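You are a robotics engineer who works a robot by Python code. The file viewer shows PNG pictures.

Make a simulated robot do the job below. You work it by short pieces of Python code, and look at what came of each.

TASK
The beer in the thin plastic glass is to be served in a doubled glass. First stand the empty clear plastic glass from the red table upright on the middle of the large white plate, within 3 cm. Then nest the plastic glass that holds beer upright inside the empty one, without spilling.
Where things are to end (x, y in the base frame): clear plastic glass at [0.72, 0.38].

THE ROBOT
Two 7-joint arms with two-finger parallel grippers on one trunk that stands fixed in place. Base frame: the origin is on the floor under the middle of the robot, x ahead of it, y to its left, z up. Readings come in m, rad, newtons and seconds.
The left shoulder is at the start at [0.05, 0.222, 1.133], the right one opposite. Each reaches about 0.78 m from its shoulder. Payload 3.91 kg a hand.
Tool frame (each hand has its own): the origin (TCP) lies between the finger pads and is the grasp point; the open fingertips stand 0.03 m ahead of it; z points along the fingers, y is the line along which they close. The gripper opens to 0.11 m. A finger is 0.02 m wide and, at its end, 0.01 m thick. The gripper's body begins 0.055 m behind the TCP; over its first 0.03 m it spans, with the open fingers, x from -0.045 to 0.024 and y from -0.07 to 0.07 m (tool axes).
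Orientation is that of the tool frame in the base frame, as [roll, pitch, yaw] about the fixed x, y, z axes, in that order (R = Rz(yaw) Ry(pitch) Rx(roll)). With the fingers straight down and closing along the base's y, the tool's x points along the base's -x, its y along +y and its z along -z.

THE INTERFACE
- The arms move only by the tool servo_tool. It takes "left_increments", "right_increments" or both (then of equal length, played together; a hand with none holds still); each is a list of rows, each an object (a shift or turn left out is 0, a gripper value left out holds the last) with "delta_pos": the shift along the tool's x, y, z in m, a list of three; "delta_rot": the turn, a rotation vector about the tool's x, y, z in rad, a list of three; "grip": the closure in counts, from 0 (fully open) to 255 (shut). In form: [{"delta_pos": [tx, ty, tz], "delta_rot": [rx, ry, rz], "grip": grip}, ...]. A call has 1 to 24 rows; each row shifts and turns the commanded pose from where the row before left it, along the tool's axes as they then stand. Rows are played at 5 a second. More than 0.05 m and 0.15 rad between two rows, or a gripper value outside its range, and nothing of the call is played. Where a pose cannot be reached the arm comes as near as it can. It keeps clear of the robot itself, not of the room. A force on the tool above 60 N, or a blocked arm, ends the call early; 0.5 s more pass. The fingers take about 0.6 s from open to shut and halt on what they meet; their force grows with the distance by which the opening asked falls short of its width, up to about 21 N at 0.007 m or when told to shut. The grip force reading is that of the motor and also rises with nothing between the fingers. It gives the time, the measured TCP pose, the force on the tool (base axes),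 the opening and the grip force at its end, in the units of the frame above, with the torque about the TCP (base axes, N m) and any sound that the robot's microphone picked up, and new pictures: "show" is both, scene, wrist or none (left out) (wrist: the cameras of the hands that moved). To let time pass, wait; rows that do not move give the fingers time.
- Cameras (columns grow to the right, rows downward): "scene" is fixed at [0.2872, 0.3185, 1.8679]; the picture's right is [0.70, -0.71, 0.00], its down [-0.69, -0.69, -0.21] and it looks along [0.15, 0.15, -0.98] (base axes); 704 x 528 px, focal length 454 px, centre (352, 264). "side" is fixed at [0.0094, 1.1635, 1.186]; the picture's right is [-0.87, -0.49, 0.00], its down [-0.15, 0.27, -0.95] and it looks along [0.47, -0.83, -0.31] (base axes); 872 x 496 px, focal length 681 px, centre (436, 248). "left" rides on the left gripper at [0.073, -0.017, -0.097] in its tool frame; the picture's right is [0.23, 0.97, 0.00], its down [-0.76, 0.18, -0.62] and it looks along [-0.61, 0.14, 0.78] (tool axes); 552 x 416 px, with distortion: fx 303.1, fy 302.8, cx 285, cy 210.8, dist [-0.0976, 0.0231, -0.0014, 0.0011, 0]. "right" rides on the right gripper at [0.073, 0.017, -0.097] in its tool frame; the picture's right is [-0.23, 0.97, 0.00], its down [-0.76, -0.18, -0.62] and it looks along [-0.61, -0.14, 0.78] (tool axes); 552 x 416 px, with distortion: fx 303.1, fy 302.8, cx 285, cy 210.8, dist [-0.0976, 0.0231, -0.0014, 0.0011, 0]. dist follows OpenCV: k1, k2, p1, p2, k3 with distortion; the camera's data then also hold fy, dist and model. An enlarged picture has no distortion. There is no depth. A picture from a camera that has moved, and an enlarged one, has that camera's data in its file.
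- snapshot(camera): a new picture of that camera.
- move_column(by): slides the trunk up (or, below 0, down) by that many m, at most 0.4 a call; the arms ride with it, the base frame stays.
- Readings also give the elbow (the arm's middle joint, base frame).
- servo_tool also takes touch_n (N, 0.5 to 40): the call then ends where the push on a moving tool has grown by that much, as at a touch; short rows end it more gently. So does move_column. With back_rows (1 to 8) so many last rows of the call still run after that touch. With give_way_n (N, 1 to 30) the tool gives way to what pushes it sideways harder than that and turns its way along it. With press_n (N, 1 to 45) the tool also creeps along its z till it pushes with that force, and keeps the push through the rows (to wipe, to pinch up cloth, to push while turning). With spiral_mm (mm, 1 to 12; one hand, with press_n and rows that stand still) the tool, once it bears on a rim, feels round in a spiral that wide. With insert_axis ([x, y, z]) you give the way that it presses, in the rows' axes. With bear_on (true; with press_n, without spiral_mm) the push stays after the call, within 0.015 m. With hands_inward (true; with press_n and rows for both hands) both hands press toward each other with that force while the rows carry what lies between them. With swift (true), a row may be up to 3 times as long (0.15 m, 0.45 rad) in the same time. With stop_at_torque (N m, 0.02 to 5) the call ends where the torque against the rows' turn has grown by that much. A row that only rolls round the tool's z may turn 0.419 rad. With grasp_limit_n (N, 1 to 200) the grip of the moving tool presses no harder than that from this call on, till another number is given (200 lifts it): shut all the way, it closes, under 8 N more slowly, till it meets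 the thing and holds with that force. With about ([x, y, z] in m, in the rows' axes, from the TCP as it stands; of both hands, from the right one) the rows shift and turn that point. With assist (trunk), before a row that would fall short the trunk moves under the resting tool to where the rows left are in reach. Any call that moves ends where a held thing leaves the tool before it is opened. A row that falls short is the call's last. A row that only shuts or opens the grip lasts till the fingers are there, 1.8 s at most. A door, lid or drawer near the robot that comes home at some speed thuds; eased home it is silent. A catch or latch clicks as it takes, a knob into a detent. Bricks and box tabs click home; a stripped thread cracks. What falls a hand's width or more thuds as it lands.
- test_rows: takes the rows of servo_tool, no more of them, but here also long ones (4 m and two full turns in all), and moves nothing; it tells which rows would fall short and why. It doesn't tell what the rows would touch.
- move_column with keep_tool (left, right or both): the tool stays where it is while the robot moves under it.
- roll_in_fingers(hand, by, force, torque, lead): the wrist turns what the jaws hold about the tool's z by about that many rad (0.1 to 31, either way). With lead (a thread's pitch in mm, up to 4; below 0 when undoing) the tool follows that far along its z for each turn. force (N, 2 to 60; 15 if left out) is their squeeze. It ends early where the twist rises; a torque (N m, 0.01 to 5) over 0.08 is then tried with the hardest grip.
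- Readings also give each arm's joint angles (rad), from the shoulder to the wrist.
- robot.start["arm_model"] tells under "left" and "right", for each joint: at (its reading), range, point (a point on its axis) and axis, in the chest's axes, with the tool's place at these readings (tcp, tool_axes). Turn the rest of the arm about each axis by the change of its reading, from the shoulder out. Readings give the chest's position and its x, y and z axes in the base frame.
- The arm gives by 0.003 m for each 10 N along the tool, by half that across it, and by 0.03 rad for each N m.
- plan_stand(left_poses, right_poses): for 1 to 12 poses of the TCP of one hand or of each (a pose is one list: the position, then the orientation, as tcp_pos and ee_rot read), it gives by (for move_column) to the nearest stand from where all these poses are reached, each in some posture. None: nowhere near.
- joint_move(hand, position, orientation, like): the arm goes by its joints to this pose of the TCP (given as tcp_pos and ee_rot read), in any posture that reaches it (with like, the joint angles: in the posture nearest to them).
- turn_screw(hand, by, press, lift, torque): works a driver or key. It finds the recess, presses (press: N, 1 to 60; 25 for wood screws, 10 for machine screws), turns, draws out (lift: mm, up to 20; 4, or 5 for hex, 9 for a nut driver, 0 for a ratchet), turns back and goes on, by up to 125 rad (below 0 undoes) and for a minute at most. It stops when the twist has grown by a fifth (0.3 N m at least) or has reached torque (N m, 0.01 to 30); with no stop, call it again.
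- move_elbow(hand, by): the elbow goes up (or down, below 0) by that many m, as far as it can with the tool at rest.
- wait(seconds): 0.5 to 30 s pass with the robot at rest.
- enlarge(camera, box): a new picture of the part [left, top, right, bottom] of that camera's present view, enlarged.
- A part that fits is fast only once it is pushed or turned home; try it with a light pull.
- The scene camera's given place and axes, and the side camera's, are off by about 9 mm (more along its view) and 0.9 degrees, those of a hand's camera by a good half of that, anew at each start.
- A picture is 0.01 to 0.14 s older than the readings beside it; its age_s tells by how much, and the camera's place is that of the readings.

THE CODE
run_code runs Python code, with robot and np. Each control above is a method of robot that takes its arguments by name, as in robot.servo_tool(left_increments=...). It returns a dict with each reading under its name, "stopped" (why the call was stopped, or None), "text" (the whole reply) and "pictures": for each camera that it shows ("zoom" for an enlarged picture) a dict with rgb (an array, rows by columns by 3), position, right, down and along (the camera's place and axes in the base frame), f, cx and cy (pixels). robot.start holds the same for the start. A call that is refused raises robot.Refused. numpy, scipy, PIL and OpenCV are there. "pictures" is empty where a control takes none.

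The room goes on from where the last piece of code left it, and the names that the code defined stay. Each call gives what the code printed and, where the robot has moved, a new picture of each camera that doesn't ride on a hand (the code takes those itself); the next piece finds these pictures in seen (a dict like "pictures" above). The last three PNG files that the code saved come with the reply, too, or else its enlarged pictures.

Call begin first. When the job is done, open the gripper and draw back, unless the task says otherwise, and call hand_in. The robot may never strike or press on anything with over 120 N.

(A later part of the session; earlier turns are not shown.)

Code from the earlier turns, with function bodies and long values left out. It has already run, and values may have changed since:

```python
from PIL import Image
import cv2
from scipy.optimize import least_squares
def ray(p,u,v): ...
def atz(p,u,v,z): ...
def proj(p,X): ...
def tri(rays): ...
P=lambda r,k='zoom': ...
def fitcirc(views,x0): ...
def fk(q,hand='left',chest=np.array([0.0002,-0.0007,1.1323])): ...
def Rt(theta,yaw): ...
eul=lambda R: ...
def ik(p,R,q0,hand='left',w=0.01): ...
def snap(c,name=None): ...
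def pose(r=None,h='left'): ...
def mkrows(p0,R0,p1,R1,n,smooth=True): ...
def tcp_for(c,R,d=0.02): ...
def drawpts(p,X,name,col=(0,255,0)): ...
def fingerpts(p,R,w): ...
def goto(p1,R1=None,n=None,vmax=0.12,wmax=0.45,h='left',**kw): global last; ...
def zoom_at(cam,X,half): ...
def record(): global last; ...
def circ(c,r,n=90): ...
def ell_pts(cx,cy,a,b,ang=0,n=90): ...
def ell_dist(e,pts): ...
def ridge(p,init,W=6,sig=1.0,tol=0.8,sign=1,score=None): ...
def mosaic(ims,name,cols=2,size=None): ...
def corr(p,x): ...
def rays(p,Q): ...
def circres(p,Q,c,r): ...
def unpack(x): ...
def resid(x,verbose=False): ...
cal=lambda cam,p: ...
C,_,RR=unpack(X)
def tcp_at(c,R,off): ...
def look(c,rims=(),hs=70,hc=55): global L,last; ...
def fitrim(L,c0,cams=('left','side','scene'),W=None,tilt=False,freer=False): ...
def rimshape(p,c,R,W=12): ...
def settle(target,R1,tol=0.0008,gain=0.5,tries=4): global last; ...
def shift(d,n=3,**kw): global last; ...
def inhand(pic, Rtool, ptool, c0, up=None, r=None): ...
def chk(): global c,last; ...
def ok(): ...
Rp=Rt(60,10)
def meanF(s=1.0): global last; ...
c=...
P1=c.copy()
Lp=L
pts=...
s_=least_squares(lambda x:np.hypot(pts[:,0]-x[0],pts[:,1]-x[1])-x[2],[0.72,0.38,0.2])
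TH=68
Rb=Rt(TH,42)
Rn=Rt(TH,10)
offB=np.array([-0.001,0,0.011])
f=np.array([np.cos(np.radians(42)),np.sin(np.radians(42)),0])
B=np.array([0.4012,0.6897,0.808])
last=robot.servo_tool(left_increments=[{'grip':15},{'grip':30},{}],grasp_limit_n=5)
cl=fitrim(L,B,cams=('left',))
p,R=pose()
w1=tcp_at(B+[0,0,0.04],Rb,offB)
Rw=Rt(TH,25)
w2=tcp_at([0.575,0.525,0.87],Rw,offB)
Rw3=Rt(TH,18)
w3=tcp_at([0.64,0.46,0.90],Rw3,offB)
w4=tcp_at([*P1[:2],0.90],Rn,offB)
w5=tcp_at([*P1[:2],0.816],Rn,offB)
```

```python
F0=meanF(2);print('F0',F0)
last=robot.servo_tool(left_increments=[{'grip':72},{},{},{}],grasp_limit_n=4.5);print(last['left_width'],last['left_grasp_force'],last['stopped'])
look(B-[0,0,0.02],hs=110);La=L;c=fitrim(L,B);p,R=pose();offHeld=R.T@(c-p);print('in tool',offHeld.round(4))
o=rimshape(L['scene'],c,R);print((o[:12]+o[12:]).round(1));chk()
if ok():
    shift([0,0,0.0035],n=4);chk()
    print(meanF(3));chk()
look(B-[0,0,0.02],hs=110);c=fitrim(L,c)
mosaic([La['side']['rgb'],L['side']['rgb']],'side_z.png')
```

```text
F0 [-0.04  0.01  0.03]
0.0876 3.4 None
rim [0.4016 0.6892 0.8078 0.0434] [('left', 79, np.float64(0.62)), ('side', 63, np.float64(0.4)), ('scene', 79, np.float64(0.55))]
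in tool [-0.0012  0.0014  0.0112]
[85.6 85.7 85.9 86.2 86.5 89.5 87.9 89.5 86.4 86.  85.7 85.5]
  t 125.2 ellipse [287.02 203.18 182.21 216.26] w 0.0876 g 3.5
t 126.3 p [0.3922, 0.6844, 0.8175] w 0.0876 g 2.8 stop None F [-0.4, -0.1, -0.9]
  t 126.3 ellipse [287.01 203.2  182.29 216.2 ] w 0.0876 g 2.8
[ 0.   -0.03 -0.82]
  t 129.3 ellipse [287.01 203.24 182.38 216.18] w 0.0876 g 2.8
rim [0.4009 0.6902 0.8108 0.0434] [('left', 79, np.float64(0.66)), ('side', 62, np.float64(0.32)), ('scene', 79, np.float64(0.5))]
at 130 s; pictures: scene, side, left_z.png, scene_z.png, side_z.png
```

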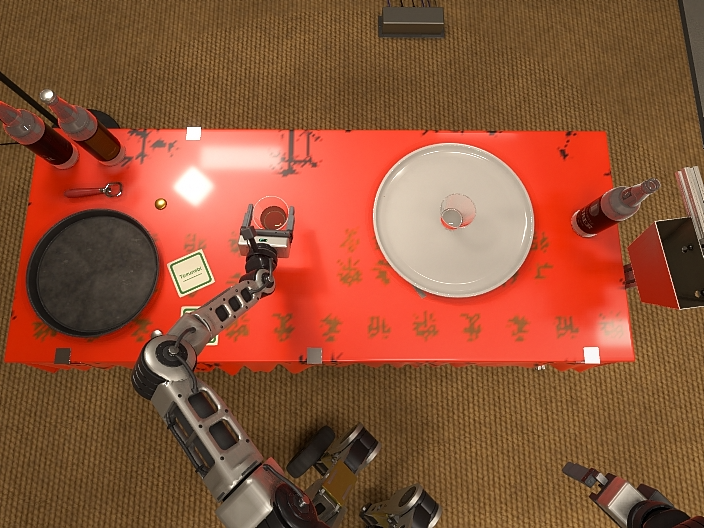

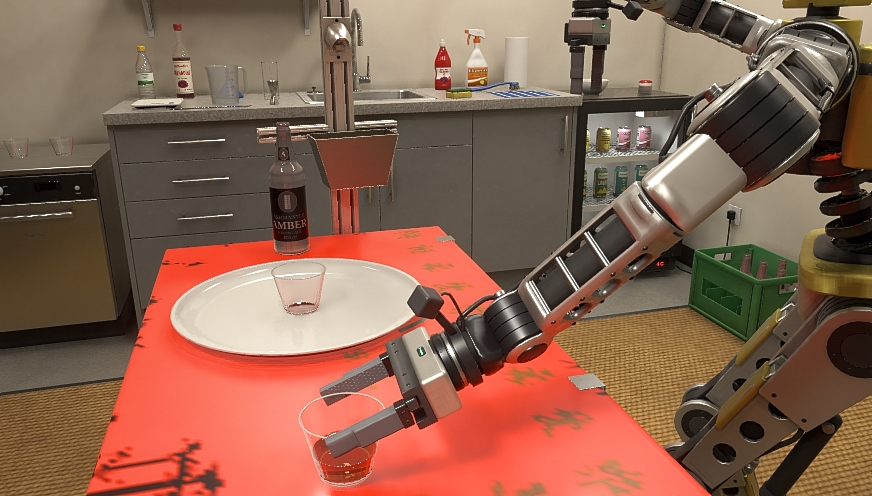

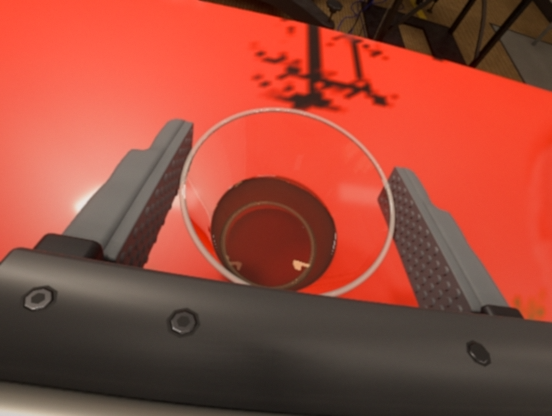

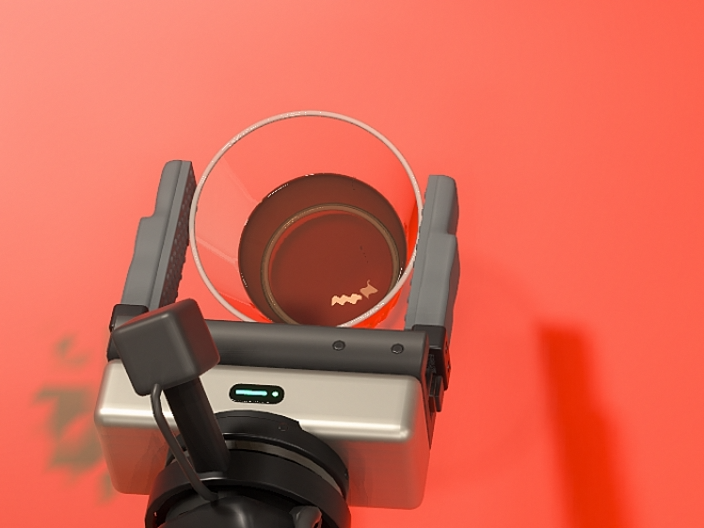

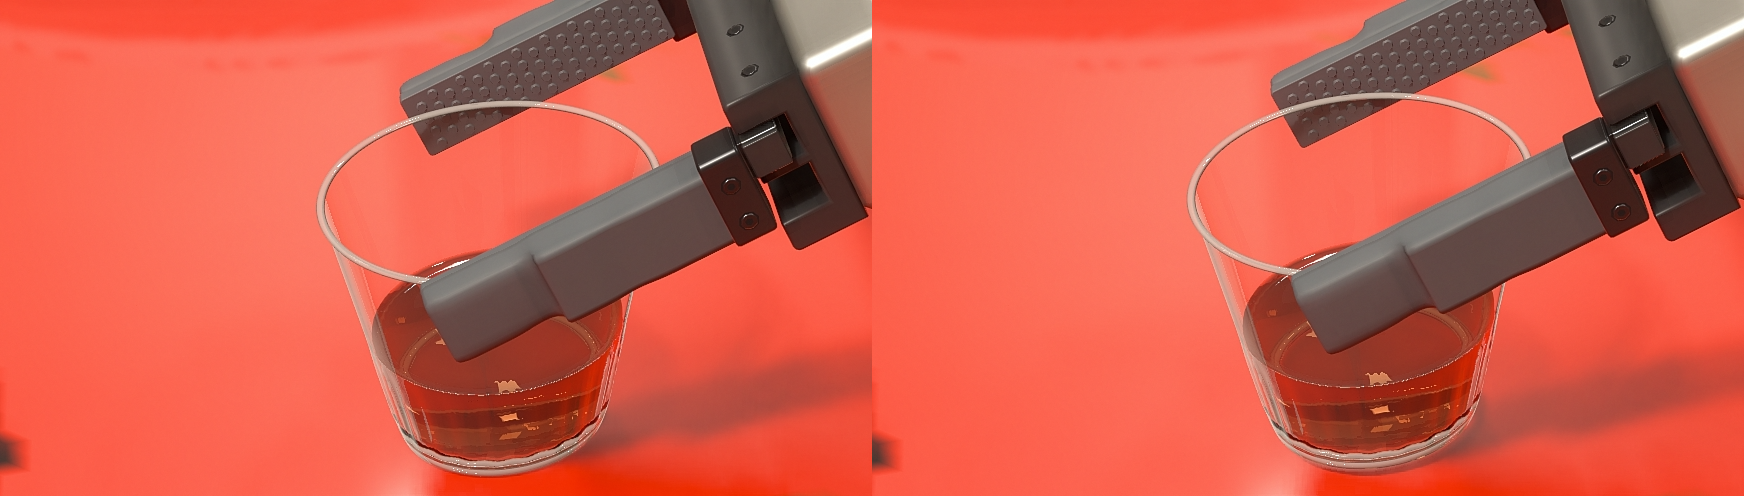

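```python
for i in range(7):
    shift([0,0,-0.0009],n=2,touch_n=4);st=last['stopped'];F=meanF(1.0);print('   F',F);chk()
    if st or F[2]>1.3 or not ok(): break
shift([0,0,0.006],n=5);print(meanF(2));chk()
```

```text
t 130.6 p [0.3934, 0.684, 0.8149] w 0.0876 g 3.1 stop None F [-0.4, 0.5, -1.7]
   F [-0.01 -0.04 -0.94]
  t 131.6 ellipse [287.01 203.27 182.48 216.16] w 0.0876 g 3.3
t 132.6 p [0.3935, 0.6837, 0.8156] w 0.0876 g 3.1 stop None F [0.2, -0.2, -0.6]
   F [ 0.14 -0.33 -0.92]
  t 133.6 ellipse [287.03 203.23 182.32 216.17] w 0.0876 g 3.6
t 134.6 p [0.3944, 0.6832, 0.8144] w 0.0876 g 3.2 stop None F [0.0, -0.5, -0.2]
   F [ 0.05 -0.11 -0.6 ]
  t 135.6 ellipse [287.05 203.25 182.35 216.19] w 0.0876 g 3.0
t 136.3 p [0.3938, 0.6842, 0.8145] w 0.0876 g 3.2 stop None F [-0.3, 0.2, -1.3]
   F [-0.05 -0.07 -0.36]
  t 137.3 ellipse [287.05 203.27 182.41 216.22] w 0.0876 g 3.3
t 138.1 p [0.3943, 0.6837, 0.8145] w 0.0876 g 3.2 stop None F [0.9, -0.3, 1.6]
   F [ 1.01 -0.32  2.39]
  t 139.1 ellipse [287.04 203.19 182.05 216.34] w 0.0876 g 3.6
t 140.4 p [0.393, 0.6827, 0.8183] w 0.0876 g 3.4 stop None F [-0.4, -0.7, -1.3]
[ 0.19 -0.13 -0.97]
  t 142.4 ellipse [287.08 203.1  182.34 216.19] w 0.0876 g 2.9
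at 142 s; pictures: scene, side
```

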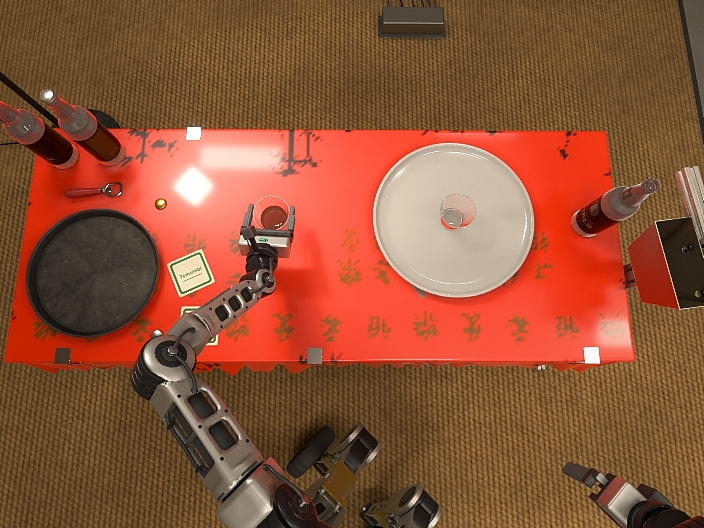

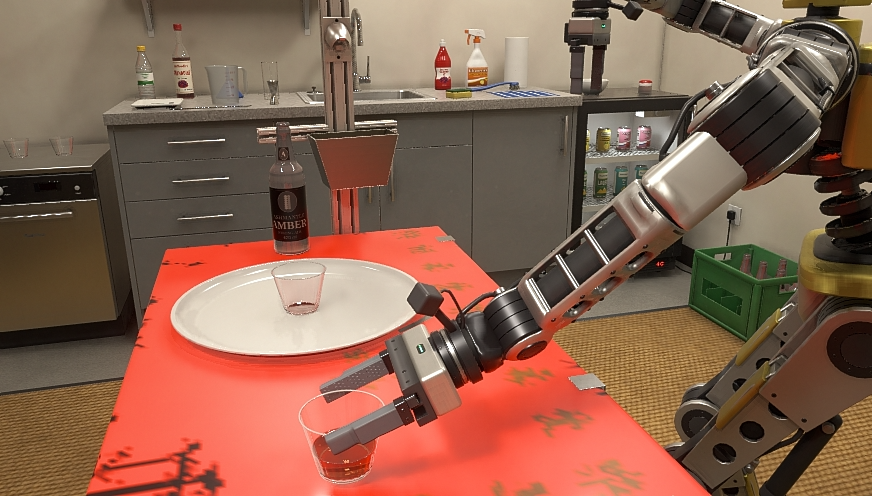

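```python
offHeld=np.array([-0.0007,0.0006,0.0112])
ok=lambda: last['stopped'] is None and 0.086<last['left_width']<0.089
shift([0.004,-0.004,0.008],n=6);chk()
for cc,yaw,v in [([0.46,0.635,0.823],35,0.05),([0.51,0.585,0.835],29,0.04),([0.525,0.57,0.86],27,0.025)]:
    if not ok():break
    R_=Rt(TH,yaw);goto(tcp_at(cc,R_,offHeld),R_,vmax=v);chk()
p,R=pose();c=p+R@offHeld
look(c-[0,0,0.03],rims=[c],hs=100);print(last['left_mean force'],last['left_joint angles'])
```

```text
t 143.9 p [0.3984, 0.6796, 0.8266] w 0.0876 g 2.9 stop None F [-0.1, 0.9, -1.0]
  t 143.9 ellipse [287.05 203.17 182.48 216.22] w 0.0876 g 2.9
err mm [-0.2  1.5 -1.2] rot [ 0.004 -0.001  0.004] stop None F [-0.3, -0.5, -0.8] w 0.0876 g 3.1 elbow [0.0822, 0.5145, 1.0791]
  t 146.7 ellipse [286.95 203.03 182.07 216.39] w 0.0876 g 3.1
err mm [ 0.1 -0.8  2.3] rot [-0.004  0.002 -0.006] stop None F [0.1, 0.7, -1.1] w 0.0876 g 3.4 elbow [0.0976, 0.5099, 1.0635]
  t 149.9 ellipse [286.93 203.26 182.47 216.5 ] w 0.0876 g 3.4
err mm [-0.5 -1.2 -1.6] rot [ 0.003 -0.004  0.004] stop None F [0.9, 0.3, -0.6] w 0.0876 g 3.0 elbow [0.1011, 0.5084, 1.0655]
  t 152.1 ellipse [286.99 203.28 182.56 216.67] w 0.0876 g 3.0
[-0.12, 0.15, -0.59] [0.552, 1.347, -1.028, 1.532, -0.195, -0.593, -1.297]
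at 153 s; pictures: scene, side, left_z.png, side_z.png, scene_z.png
```

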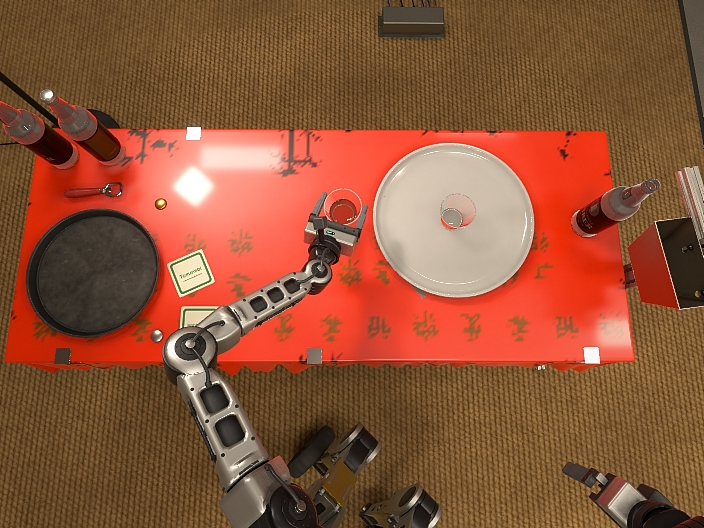

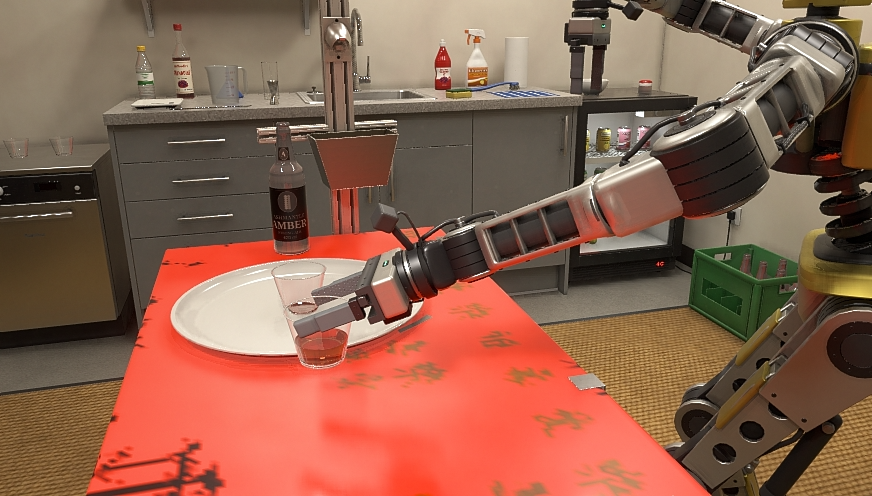

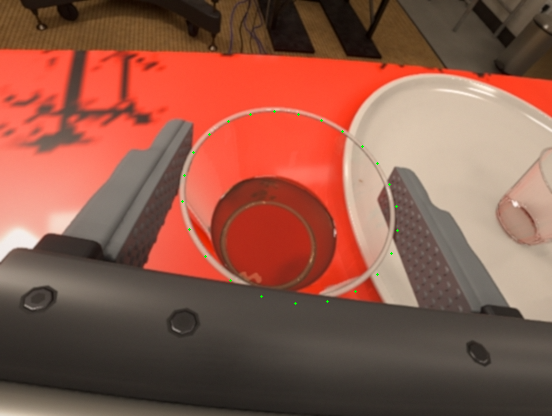

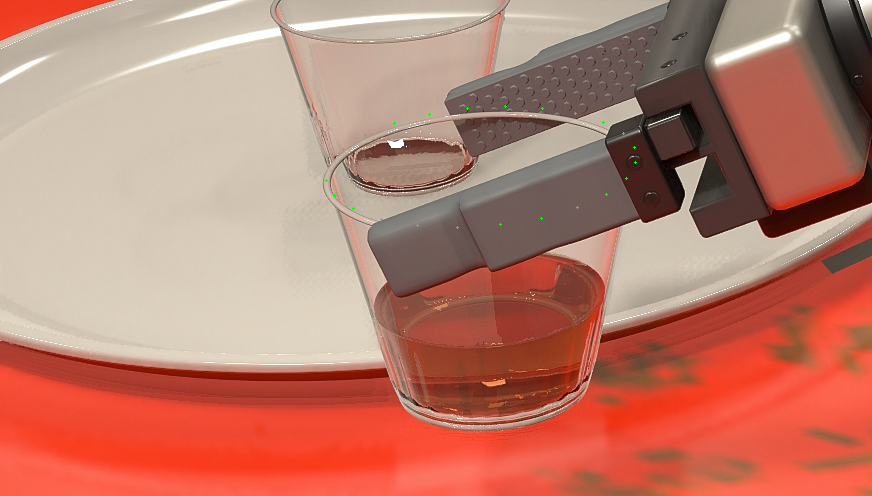

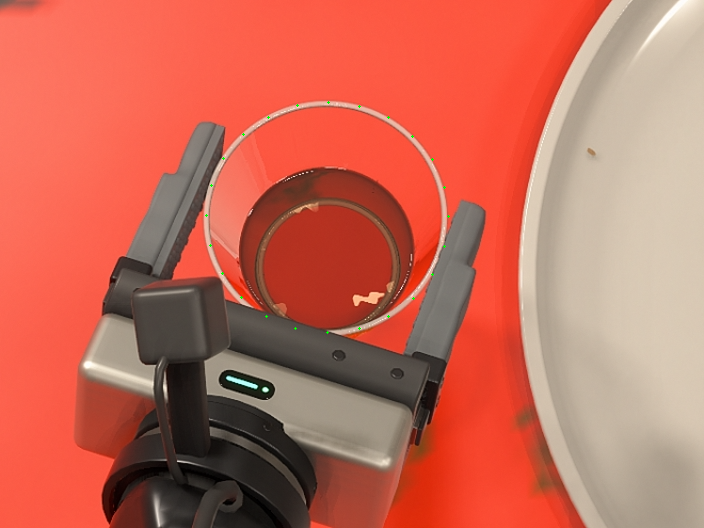

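```python
for cc,yaw,v in [([0.635,0.465,0.897],18,0.055),([*P1[:2],0.897],10,0.045)]:
    if not ok():break
    R_=Rt(TH,yaw);goto(tcp_at(cc,R_,offHeld),R_,vmax=v)
p,R=pose();c=p+R@offHeld;print(c)
look((c+P1)/2-[0,0,0.03],rims=[c,P1],hs=100);print(last['left_mean force'],last['left_joint angles'])
```

```text
err mm [-0.8  0.9  2. ] rot [0.001 0.002 0.002] stop None F [0.0, -1.4, 0.2] w 0.0876 g 3.6 elbow [0.1804, 0.4715, 1.0309]
err mm [ 2.4 -1.4  0.4] rot [-0.004  0.002  0.001] stop None F [0.0, -0.4, -1.3] w 0.0876 g 3.4 elbow [0.2621, 0.4009, 1.0246]
[0.72796185 0.3772519  0.89732945]
[-0.01, 0.34, -0.75] [1.082, 0.705, -1.196, 1.007, 0.222, -0.471, -2.002]
at 163 s; pictures: scene, side, left_z.png, side_z.png, scene_z.png
```

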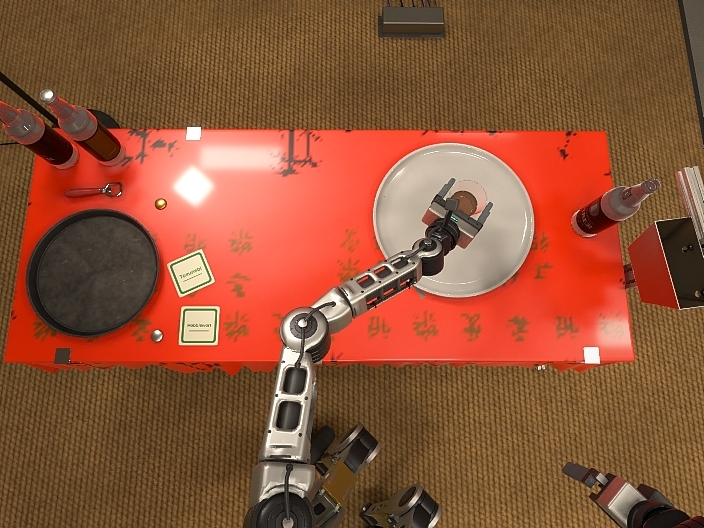

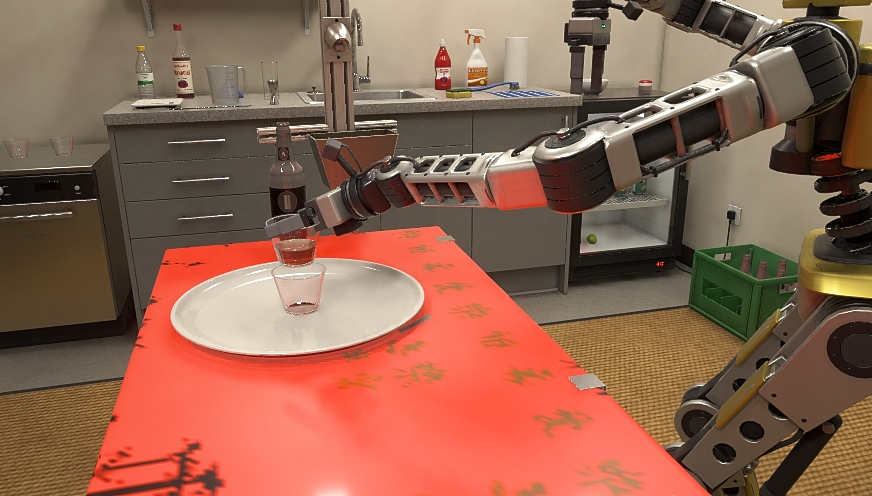

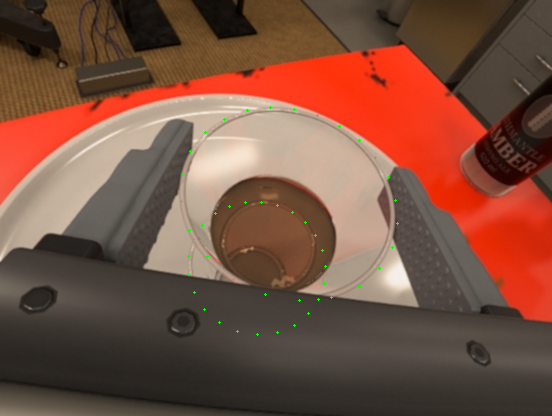

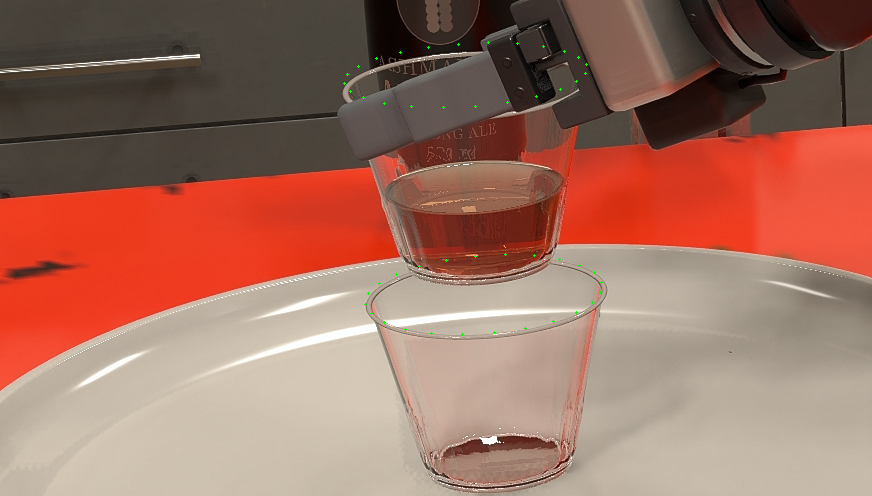

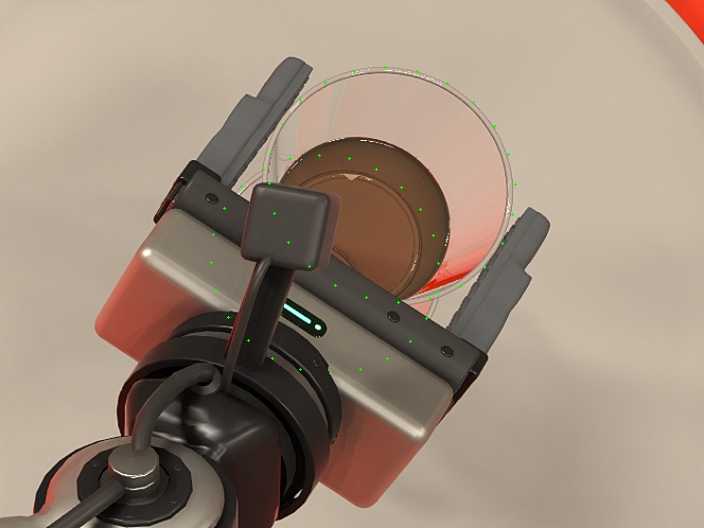

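```python
goto(tcp_at([P1[0]-0.0005,P1[1],0.872],Rn,offHeld),Rn,vmax=0.02)
if ok(): goto(tcp_at([*P1[:2],0.845],Rn,offHeld),Rn,vmax=0.018)
settle(tcp_at([*P1[:2],0.845],Rn,offHeld),Rn,tol=0.0012)
p,R=pose();c=p+R@offHeld;print(c,P1)
look((c+P1)/2-[0,0,0.03],rims=[c,P1],hs=65,hc=45);print(last['left_mean force'],last['left_joint angles'])
```

```text
err mm [-1.   1.1 -0.5] rot [ 0.001 -0.005 -0.001] stop None F [-0.1, -0.7, -0.9] w 0.0876 g 3.4 elbow [0.2661, 0.3957, 1.0079]
err mm [-1.2  0.2 -0.4] rot [ 0.001 -0.005 -0.002] stop None F [0.8, 0.9, -1.0] w 0.0876 g 3.4 elbow [0.2608, 0.3815, 0.9975]
settled err [ 0.3 -0.1  0.2]
[0.72589817 0.37856227 0.84520771] [0.72558543 0.37871472 0.81293522]
[-0.18, -0.11, -0.76] [0.984, 0.621, -1.127, 0.867, 0.017, -0.37, -1.885]
at 169 s; pictures: scene, side, left_z.png, side_z.png, scene_z.png
```

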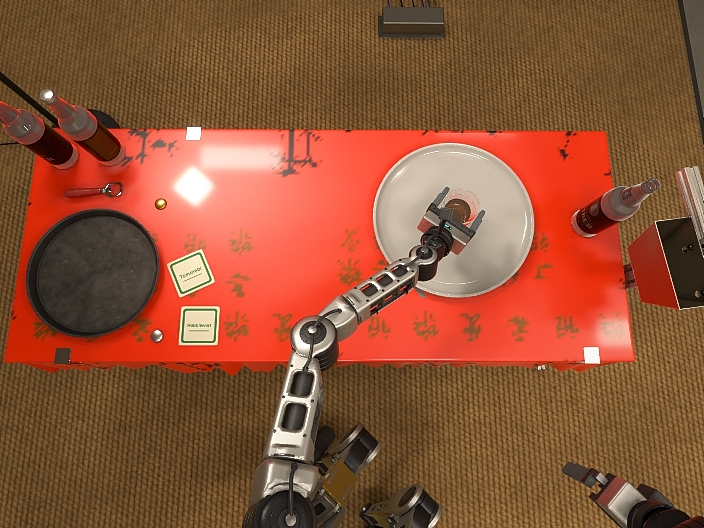

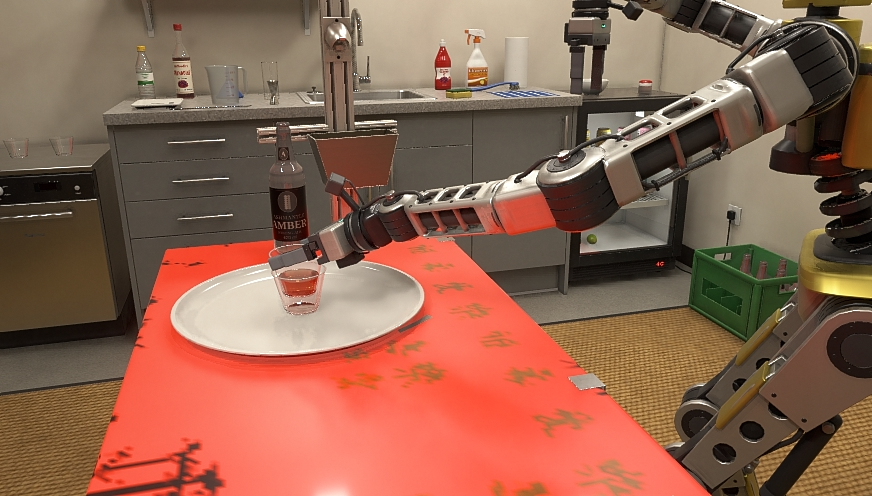

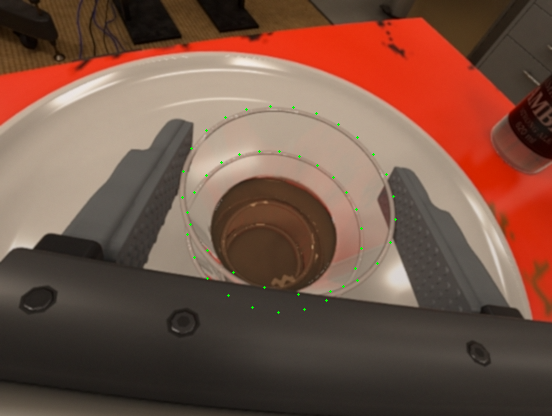

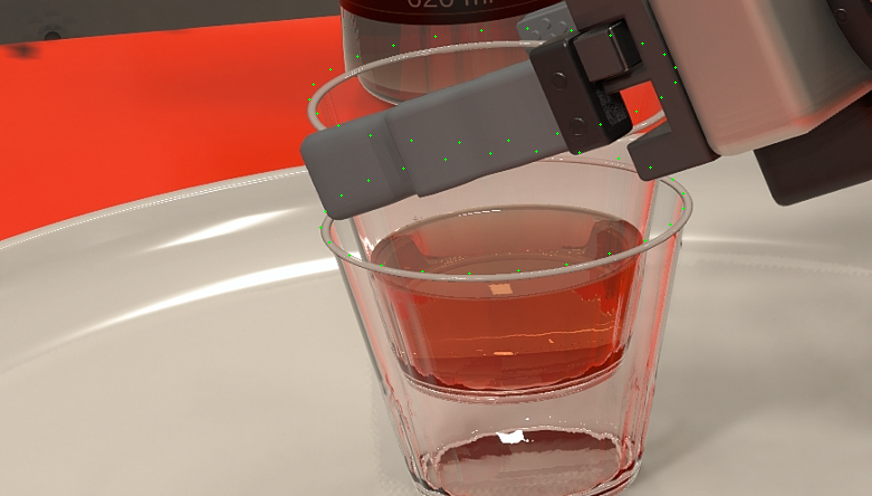

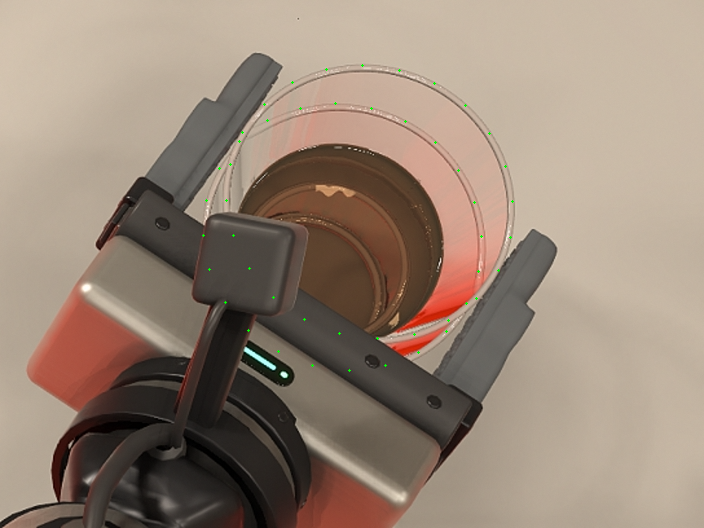

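```python
shift([0,0,-0.011],n=6,touch_n=3);print(meanF(0.8))
for i in range(14):
    p,R=pose();c=p+R@offHeld
    e=np.clip((P1-c)[:2]*0.3,-0.0005,0.0005)
    shift([*e,-0.0014],n=2,touch_n=3);st=last['stopped'];F=meanF(1.0);p,R=pose();c=p+R@offHeld
    print('   rel mm',((c-P1)*1000).round(1),'F',F)
    if st or F[2]>0.1 or not ok(): break
look((c+P1)/2-[0,0,0.03],hs=55,hc=40)
```

```text
t 170.8 p [0.7139, 0.3794, 0.8386] w 0.0876 g 2.9 stop None F [-0.4, -0.5, -0.5]
[-0.24  0.12 -0.81]
t 172.3 p [0.7158, 0.3775, 0.8377] w 0.0876 g 3.7 stop None F [0.0, 0.2, -0.6]
   rel mm [ 0.5 -0.2 20.3] F [ 0.16 -0.25 -0.74]
t 174.1 p [0.7157, 0.377, 0.838] w 0.0876 g 2.8 stop None F [0.1, 0.0, -1.2]
   rel mm [ 0.2 -0.7 20.3] F [ 0.22 -0.06 -0.82]
t 176.1 p [0.7151, 0.3777, 0.8344] w 0.0876 g 3.1 stop None F [0.9, -0.2, -0.8]
   rel mm [-0.3 -0.4 16.5] F [-0.14 -0.05 -0.6 ]
t 177.9 p [0.7147, 0.3772, 0.8327] w 0.0876 g 2.8 stop None F [0.5, 0.3, -0.2]
   rel mm [-0.9 -0.5 14.9] F [-0.22 -0.08 -0.93]
t 179.9 p [0.7161, 0.3777, 0.8324] w 0.0876 g 3.1 stop None F [0.2, 0.1, 0.8]
   rel mm [ 0.5  0.1 14.5] F [-0.18 -0.3   1.68]
at 181 s; pictures: scene, side, left_z.png, side_z.png, scene_z.png
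```

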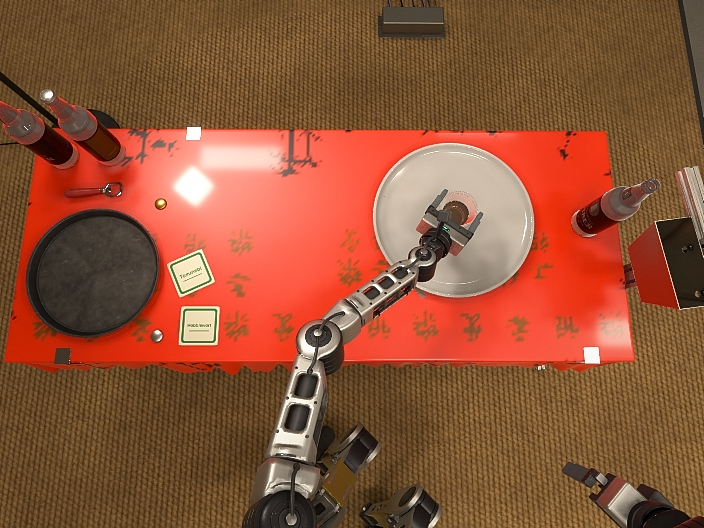

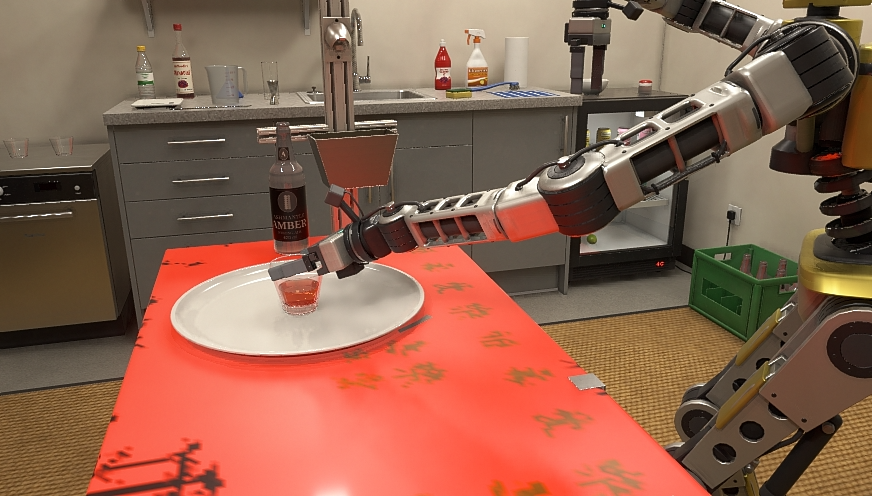

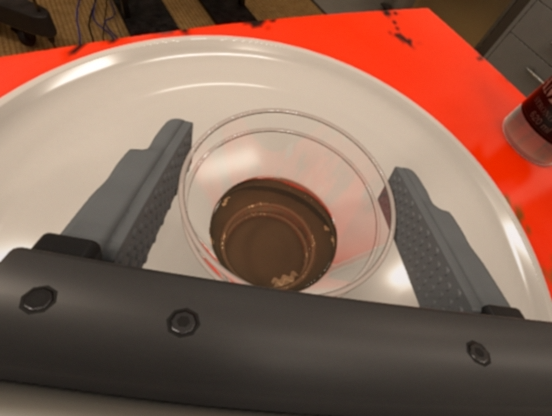

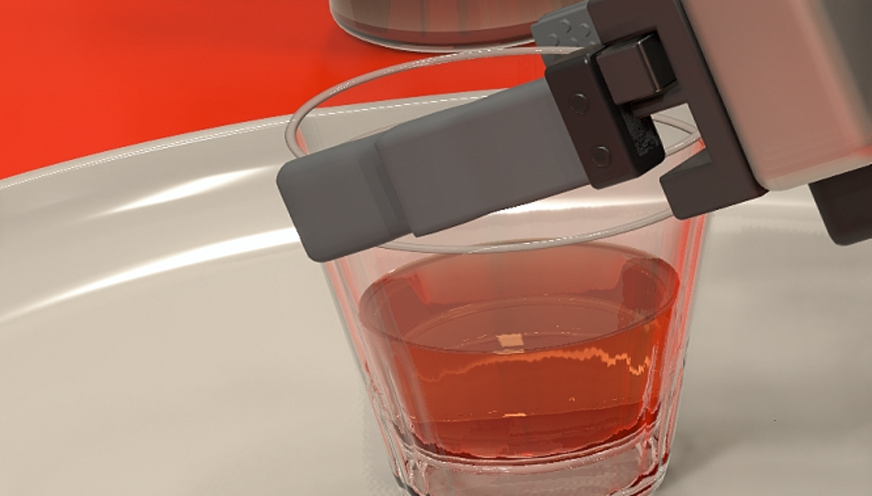

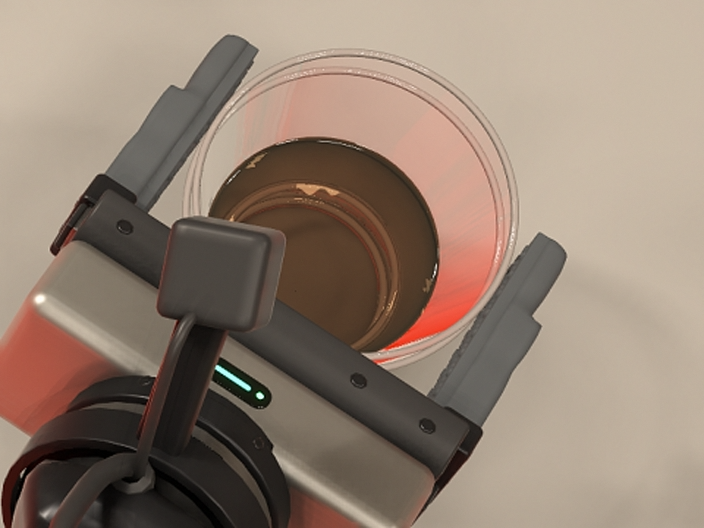

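```python
T=[];Fs=[]
for i in range(6):
    Fs.append(meanF(0.5));T.append(last['left_torque'])
print(np.mean(Fs,0).round(2),np.mean(T,0).round(3),np.std(T,0).round(3))
a_=P(robot.enlarge(camera='left',box=[330,150,450,270]));b_=P(robot.enlarge(camera='left',box=[140,110,260,230]))
mosaic([b_['rgb'],a_['rgb']],'a.png')
Image.fromarray(zoom_at('side',P1-[0,0,0.03],70)['rgb']).save('b.png')
```

```text
[-0.12  0.04  0.55] [0.003 0.    0.008] [0.027 0.015 0.021]
at 185 s; pictures: scene, side, a.png, b.png
```

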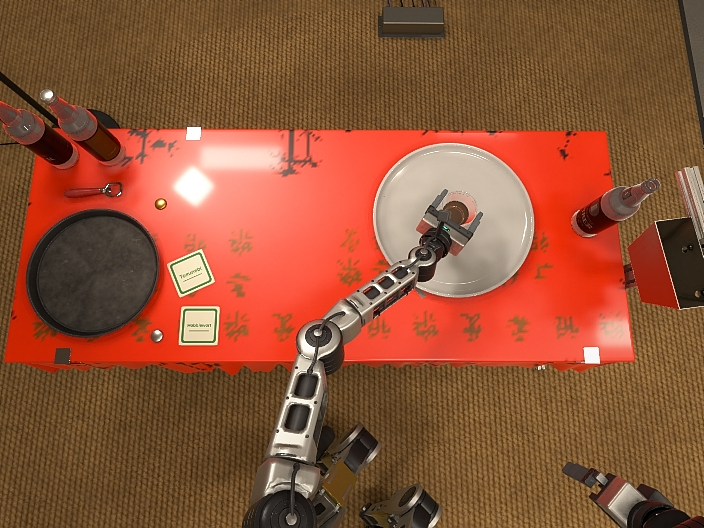

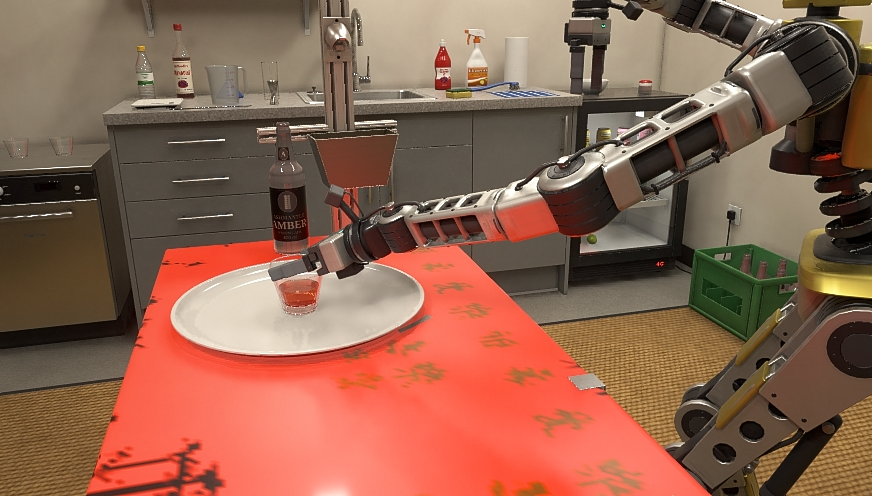

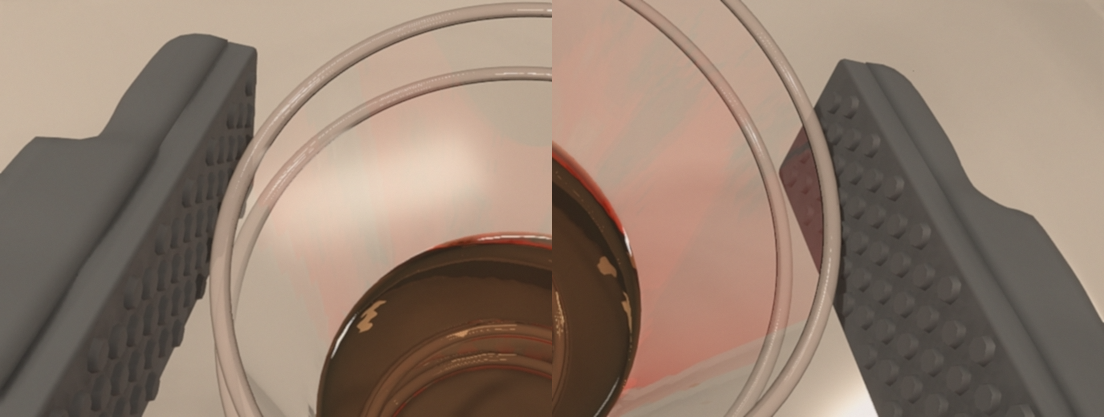

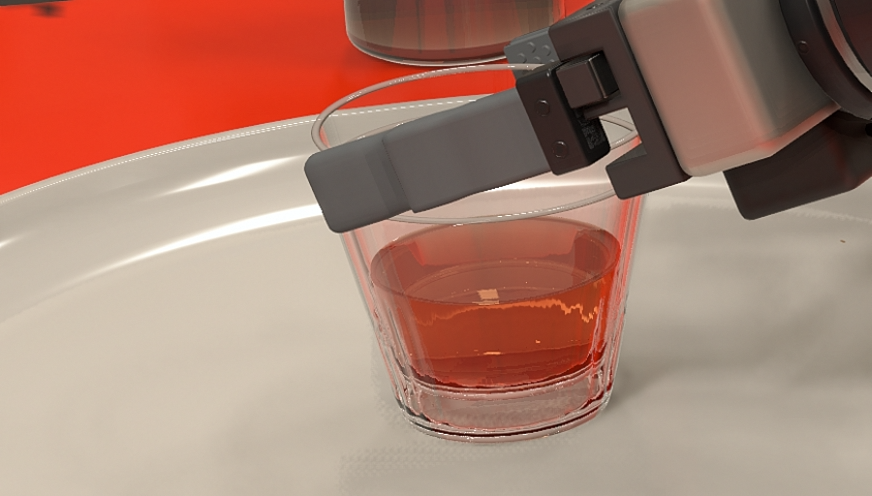

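```python
bz=zoom_at('side',P1-[0,0,0.03],70)
last=robot.servo_tool(left_increments=[{'grip':42},{'grip':30},{'grip':18},{'grip':0},{},{},{}]);print(last['text'])
look(P1-[0,0,0.03],hs=70,hc=40)
mosaic([bz['rgb'],L['side']['rgb']],'side_z.png')
```

```text
time_s: 186.5
left_tcp_pos: [0.7154, 0.377, 0.8312]
left_ee_rot: [3.134, -1.185, 0.18]
left_wrist_force: [0.0, -0.8, -1.0]
left_mean force: [0.08, 0.0, 0.17]
left_torque: [0.04, 0.0, 0.02]
left_width: 0.1099
left_grasp_force: 0.1
left_joint angles: [0.967, 0.579, -1.108, 0.782, -0.031, -0.319, -1.859]
left_elbow: [0.267, 0.3697, 0.9932]
right_tcp_pos: [0.4167, -0.1165, 1.0997]
right_ee_rot: [3.14, 0.005, 3.142]
right_wrist_force: [1.0, -0.6, -0.2]
right_mean force: [-0.22, 0.0, -0.18]
right_torque: [-0.02, 0.01, -0.04]
right_width: 0.1098
right_grasp_force: 0.1
right_joint angles: [1.923, 0.579, -1.497, 1.714, -1.236, 1.784, -1.96]
right_elbow: [0.2924, -0.3667, 1.2202]
left joints allow a turn about the tool's z of: [2.443, -6.283]
trunk travel left (down, up): [-0.372, 0.111]
chest position: [-0.0004, -0.0001, 1.1298]
chest axes: [[1.0, 0.0, 0.0], [0.0, 1.0, 0.0], [0.0, 0.0, 1.0]]
at 187 s; pictures: scene, side, left_z.png, scene_z.png, side_z.png
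```

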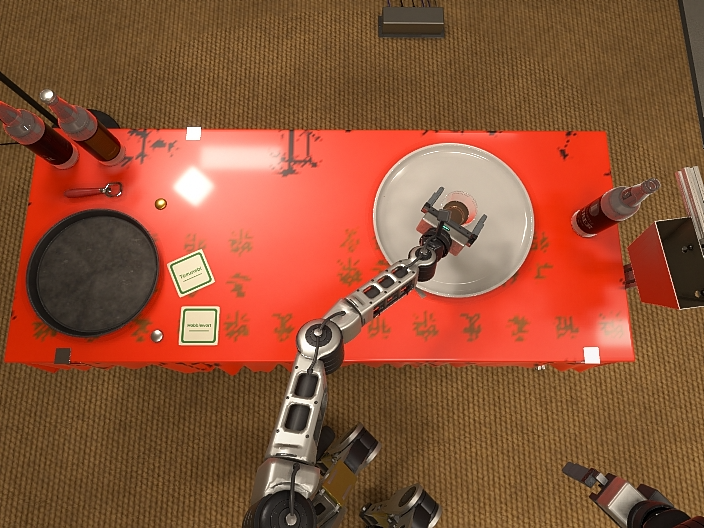

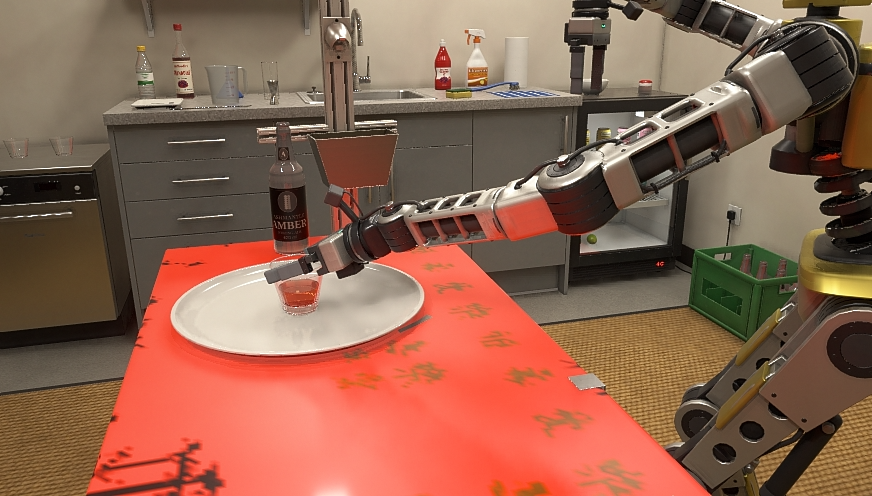

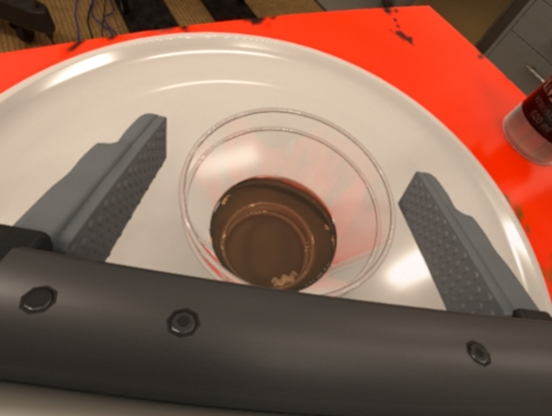

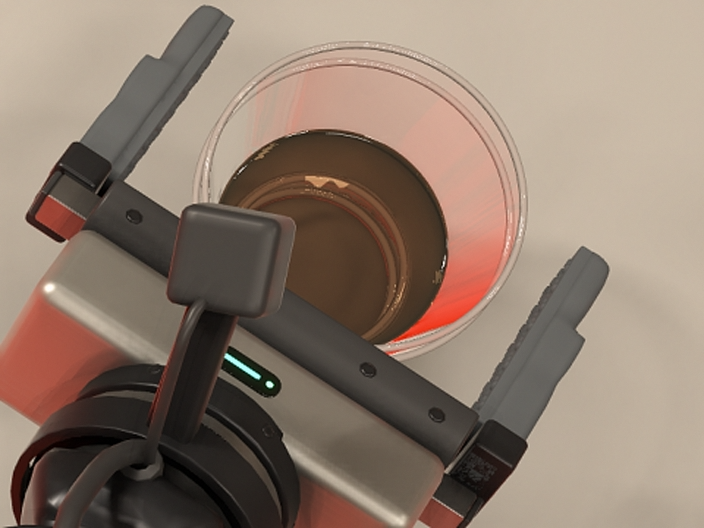

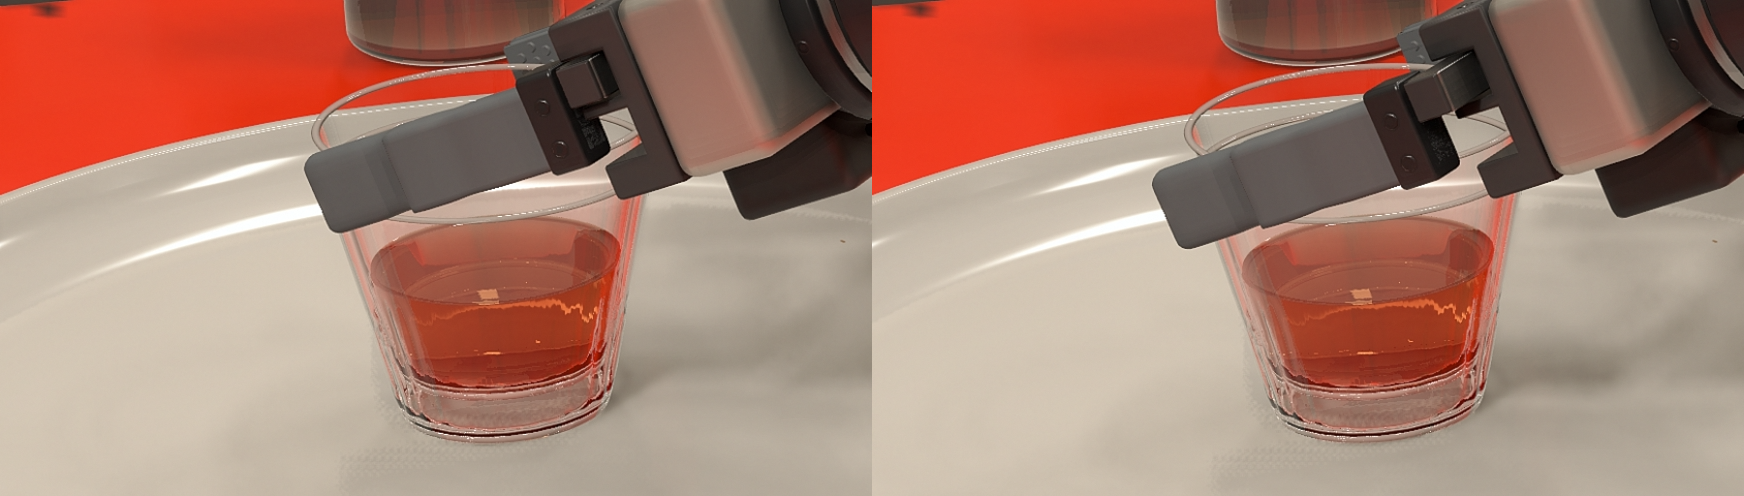

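```python
p,R=pose();goto(p+[-0.025,-0.0045,0.035],Rn,vmax=0.035)
p,R=pose();goto(p+[-0.07,-0.012,0.06],Rn,vmax=0.08)
p,R=pose();goto([0.46,0.33,1.0],Rt(62,0),vmax=0.12)
last=robot.wait(seconds=3)
look(P1-[0,0,0.025],hs=70,hc=45)
# final measures: both rims against the plate's rim, in the same pictures
for nm,c0 in (('outer',P1),('inner',P1+[0,0,0.014])):
    im=L['scene']['rgb'].copy()
zz=cal('scene',P(robot.enlarge(camera='scene',box=[340,130,570,310])))
im=zz['rgb'].copy()
for cc,rr,col in ((np.array([0.7281,0.3753,0.7606]),0.204,(0,0,255)),(P1,RR,(0,255,0))):
    for u,v in proj(zz,circ(cc,rr,36)): cv2.circle(im,(int(round(u)),int(round(v))),1,col,-1)
Image.fromarray(im).save('plate.png')
a_=robot.start['pictures']['scene']['rgb'];b_=snap('scene')['rgb']
Image.fromarray(np.hstack([a_,b_])).save('cmp.png')
Image.fromarray(L['side']['rgb']).save('side_z.png')
```

```text
err mm [-0.9  1.7  0.5] rot [ 0.003 -0.005 -0.   ] stop None F [0.1, -0.8, 0.6] w 0.1099 g 0.1 elbow [0.2427, 0.4113, 0.9981]
err mm [ 1.8 -2.3  1.6] rot [-0.003  0.002 -0.001] stop None F [-0.1, 0.4, 1.4] w 0.1099 g 0.1 elbow [0.1909, 0.463, 1.0317]
err mm [-0.7  0.  -1.4] rot [ 0.004  0.001 -0.   ] stop None F [-0.7, -0.3, -0.3] w 0.1099 g 0.1 elbow [0.0784, 0.5191, 1.1218]
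at 198 s; pictures: scene, side, plate.png, cmp.png, side_z.png
```

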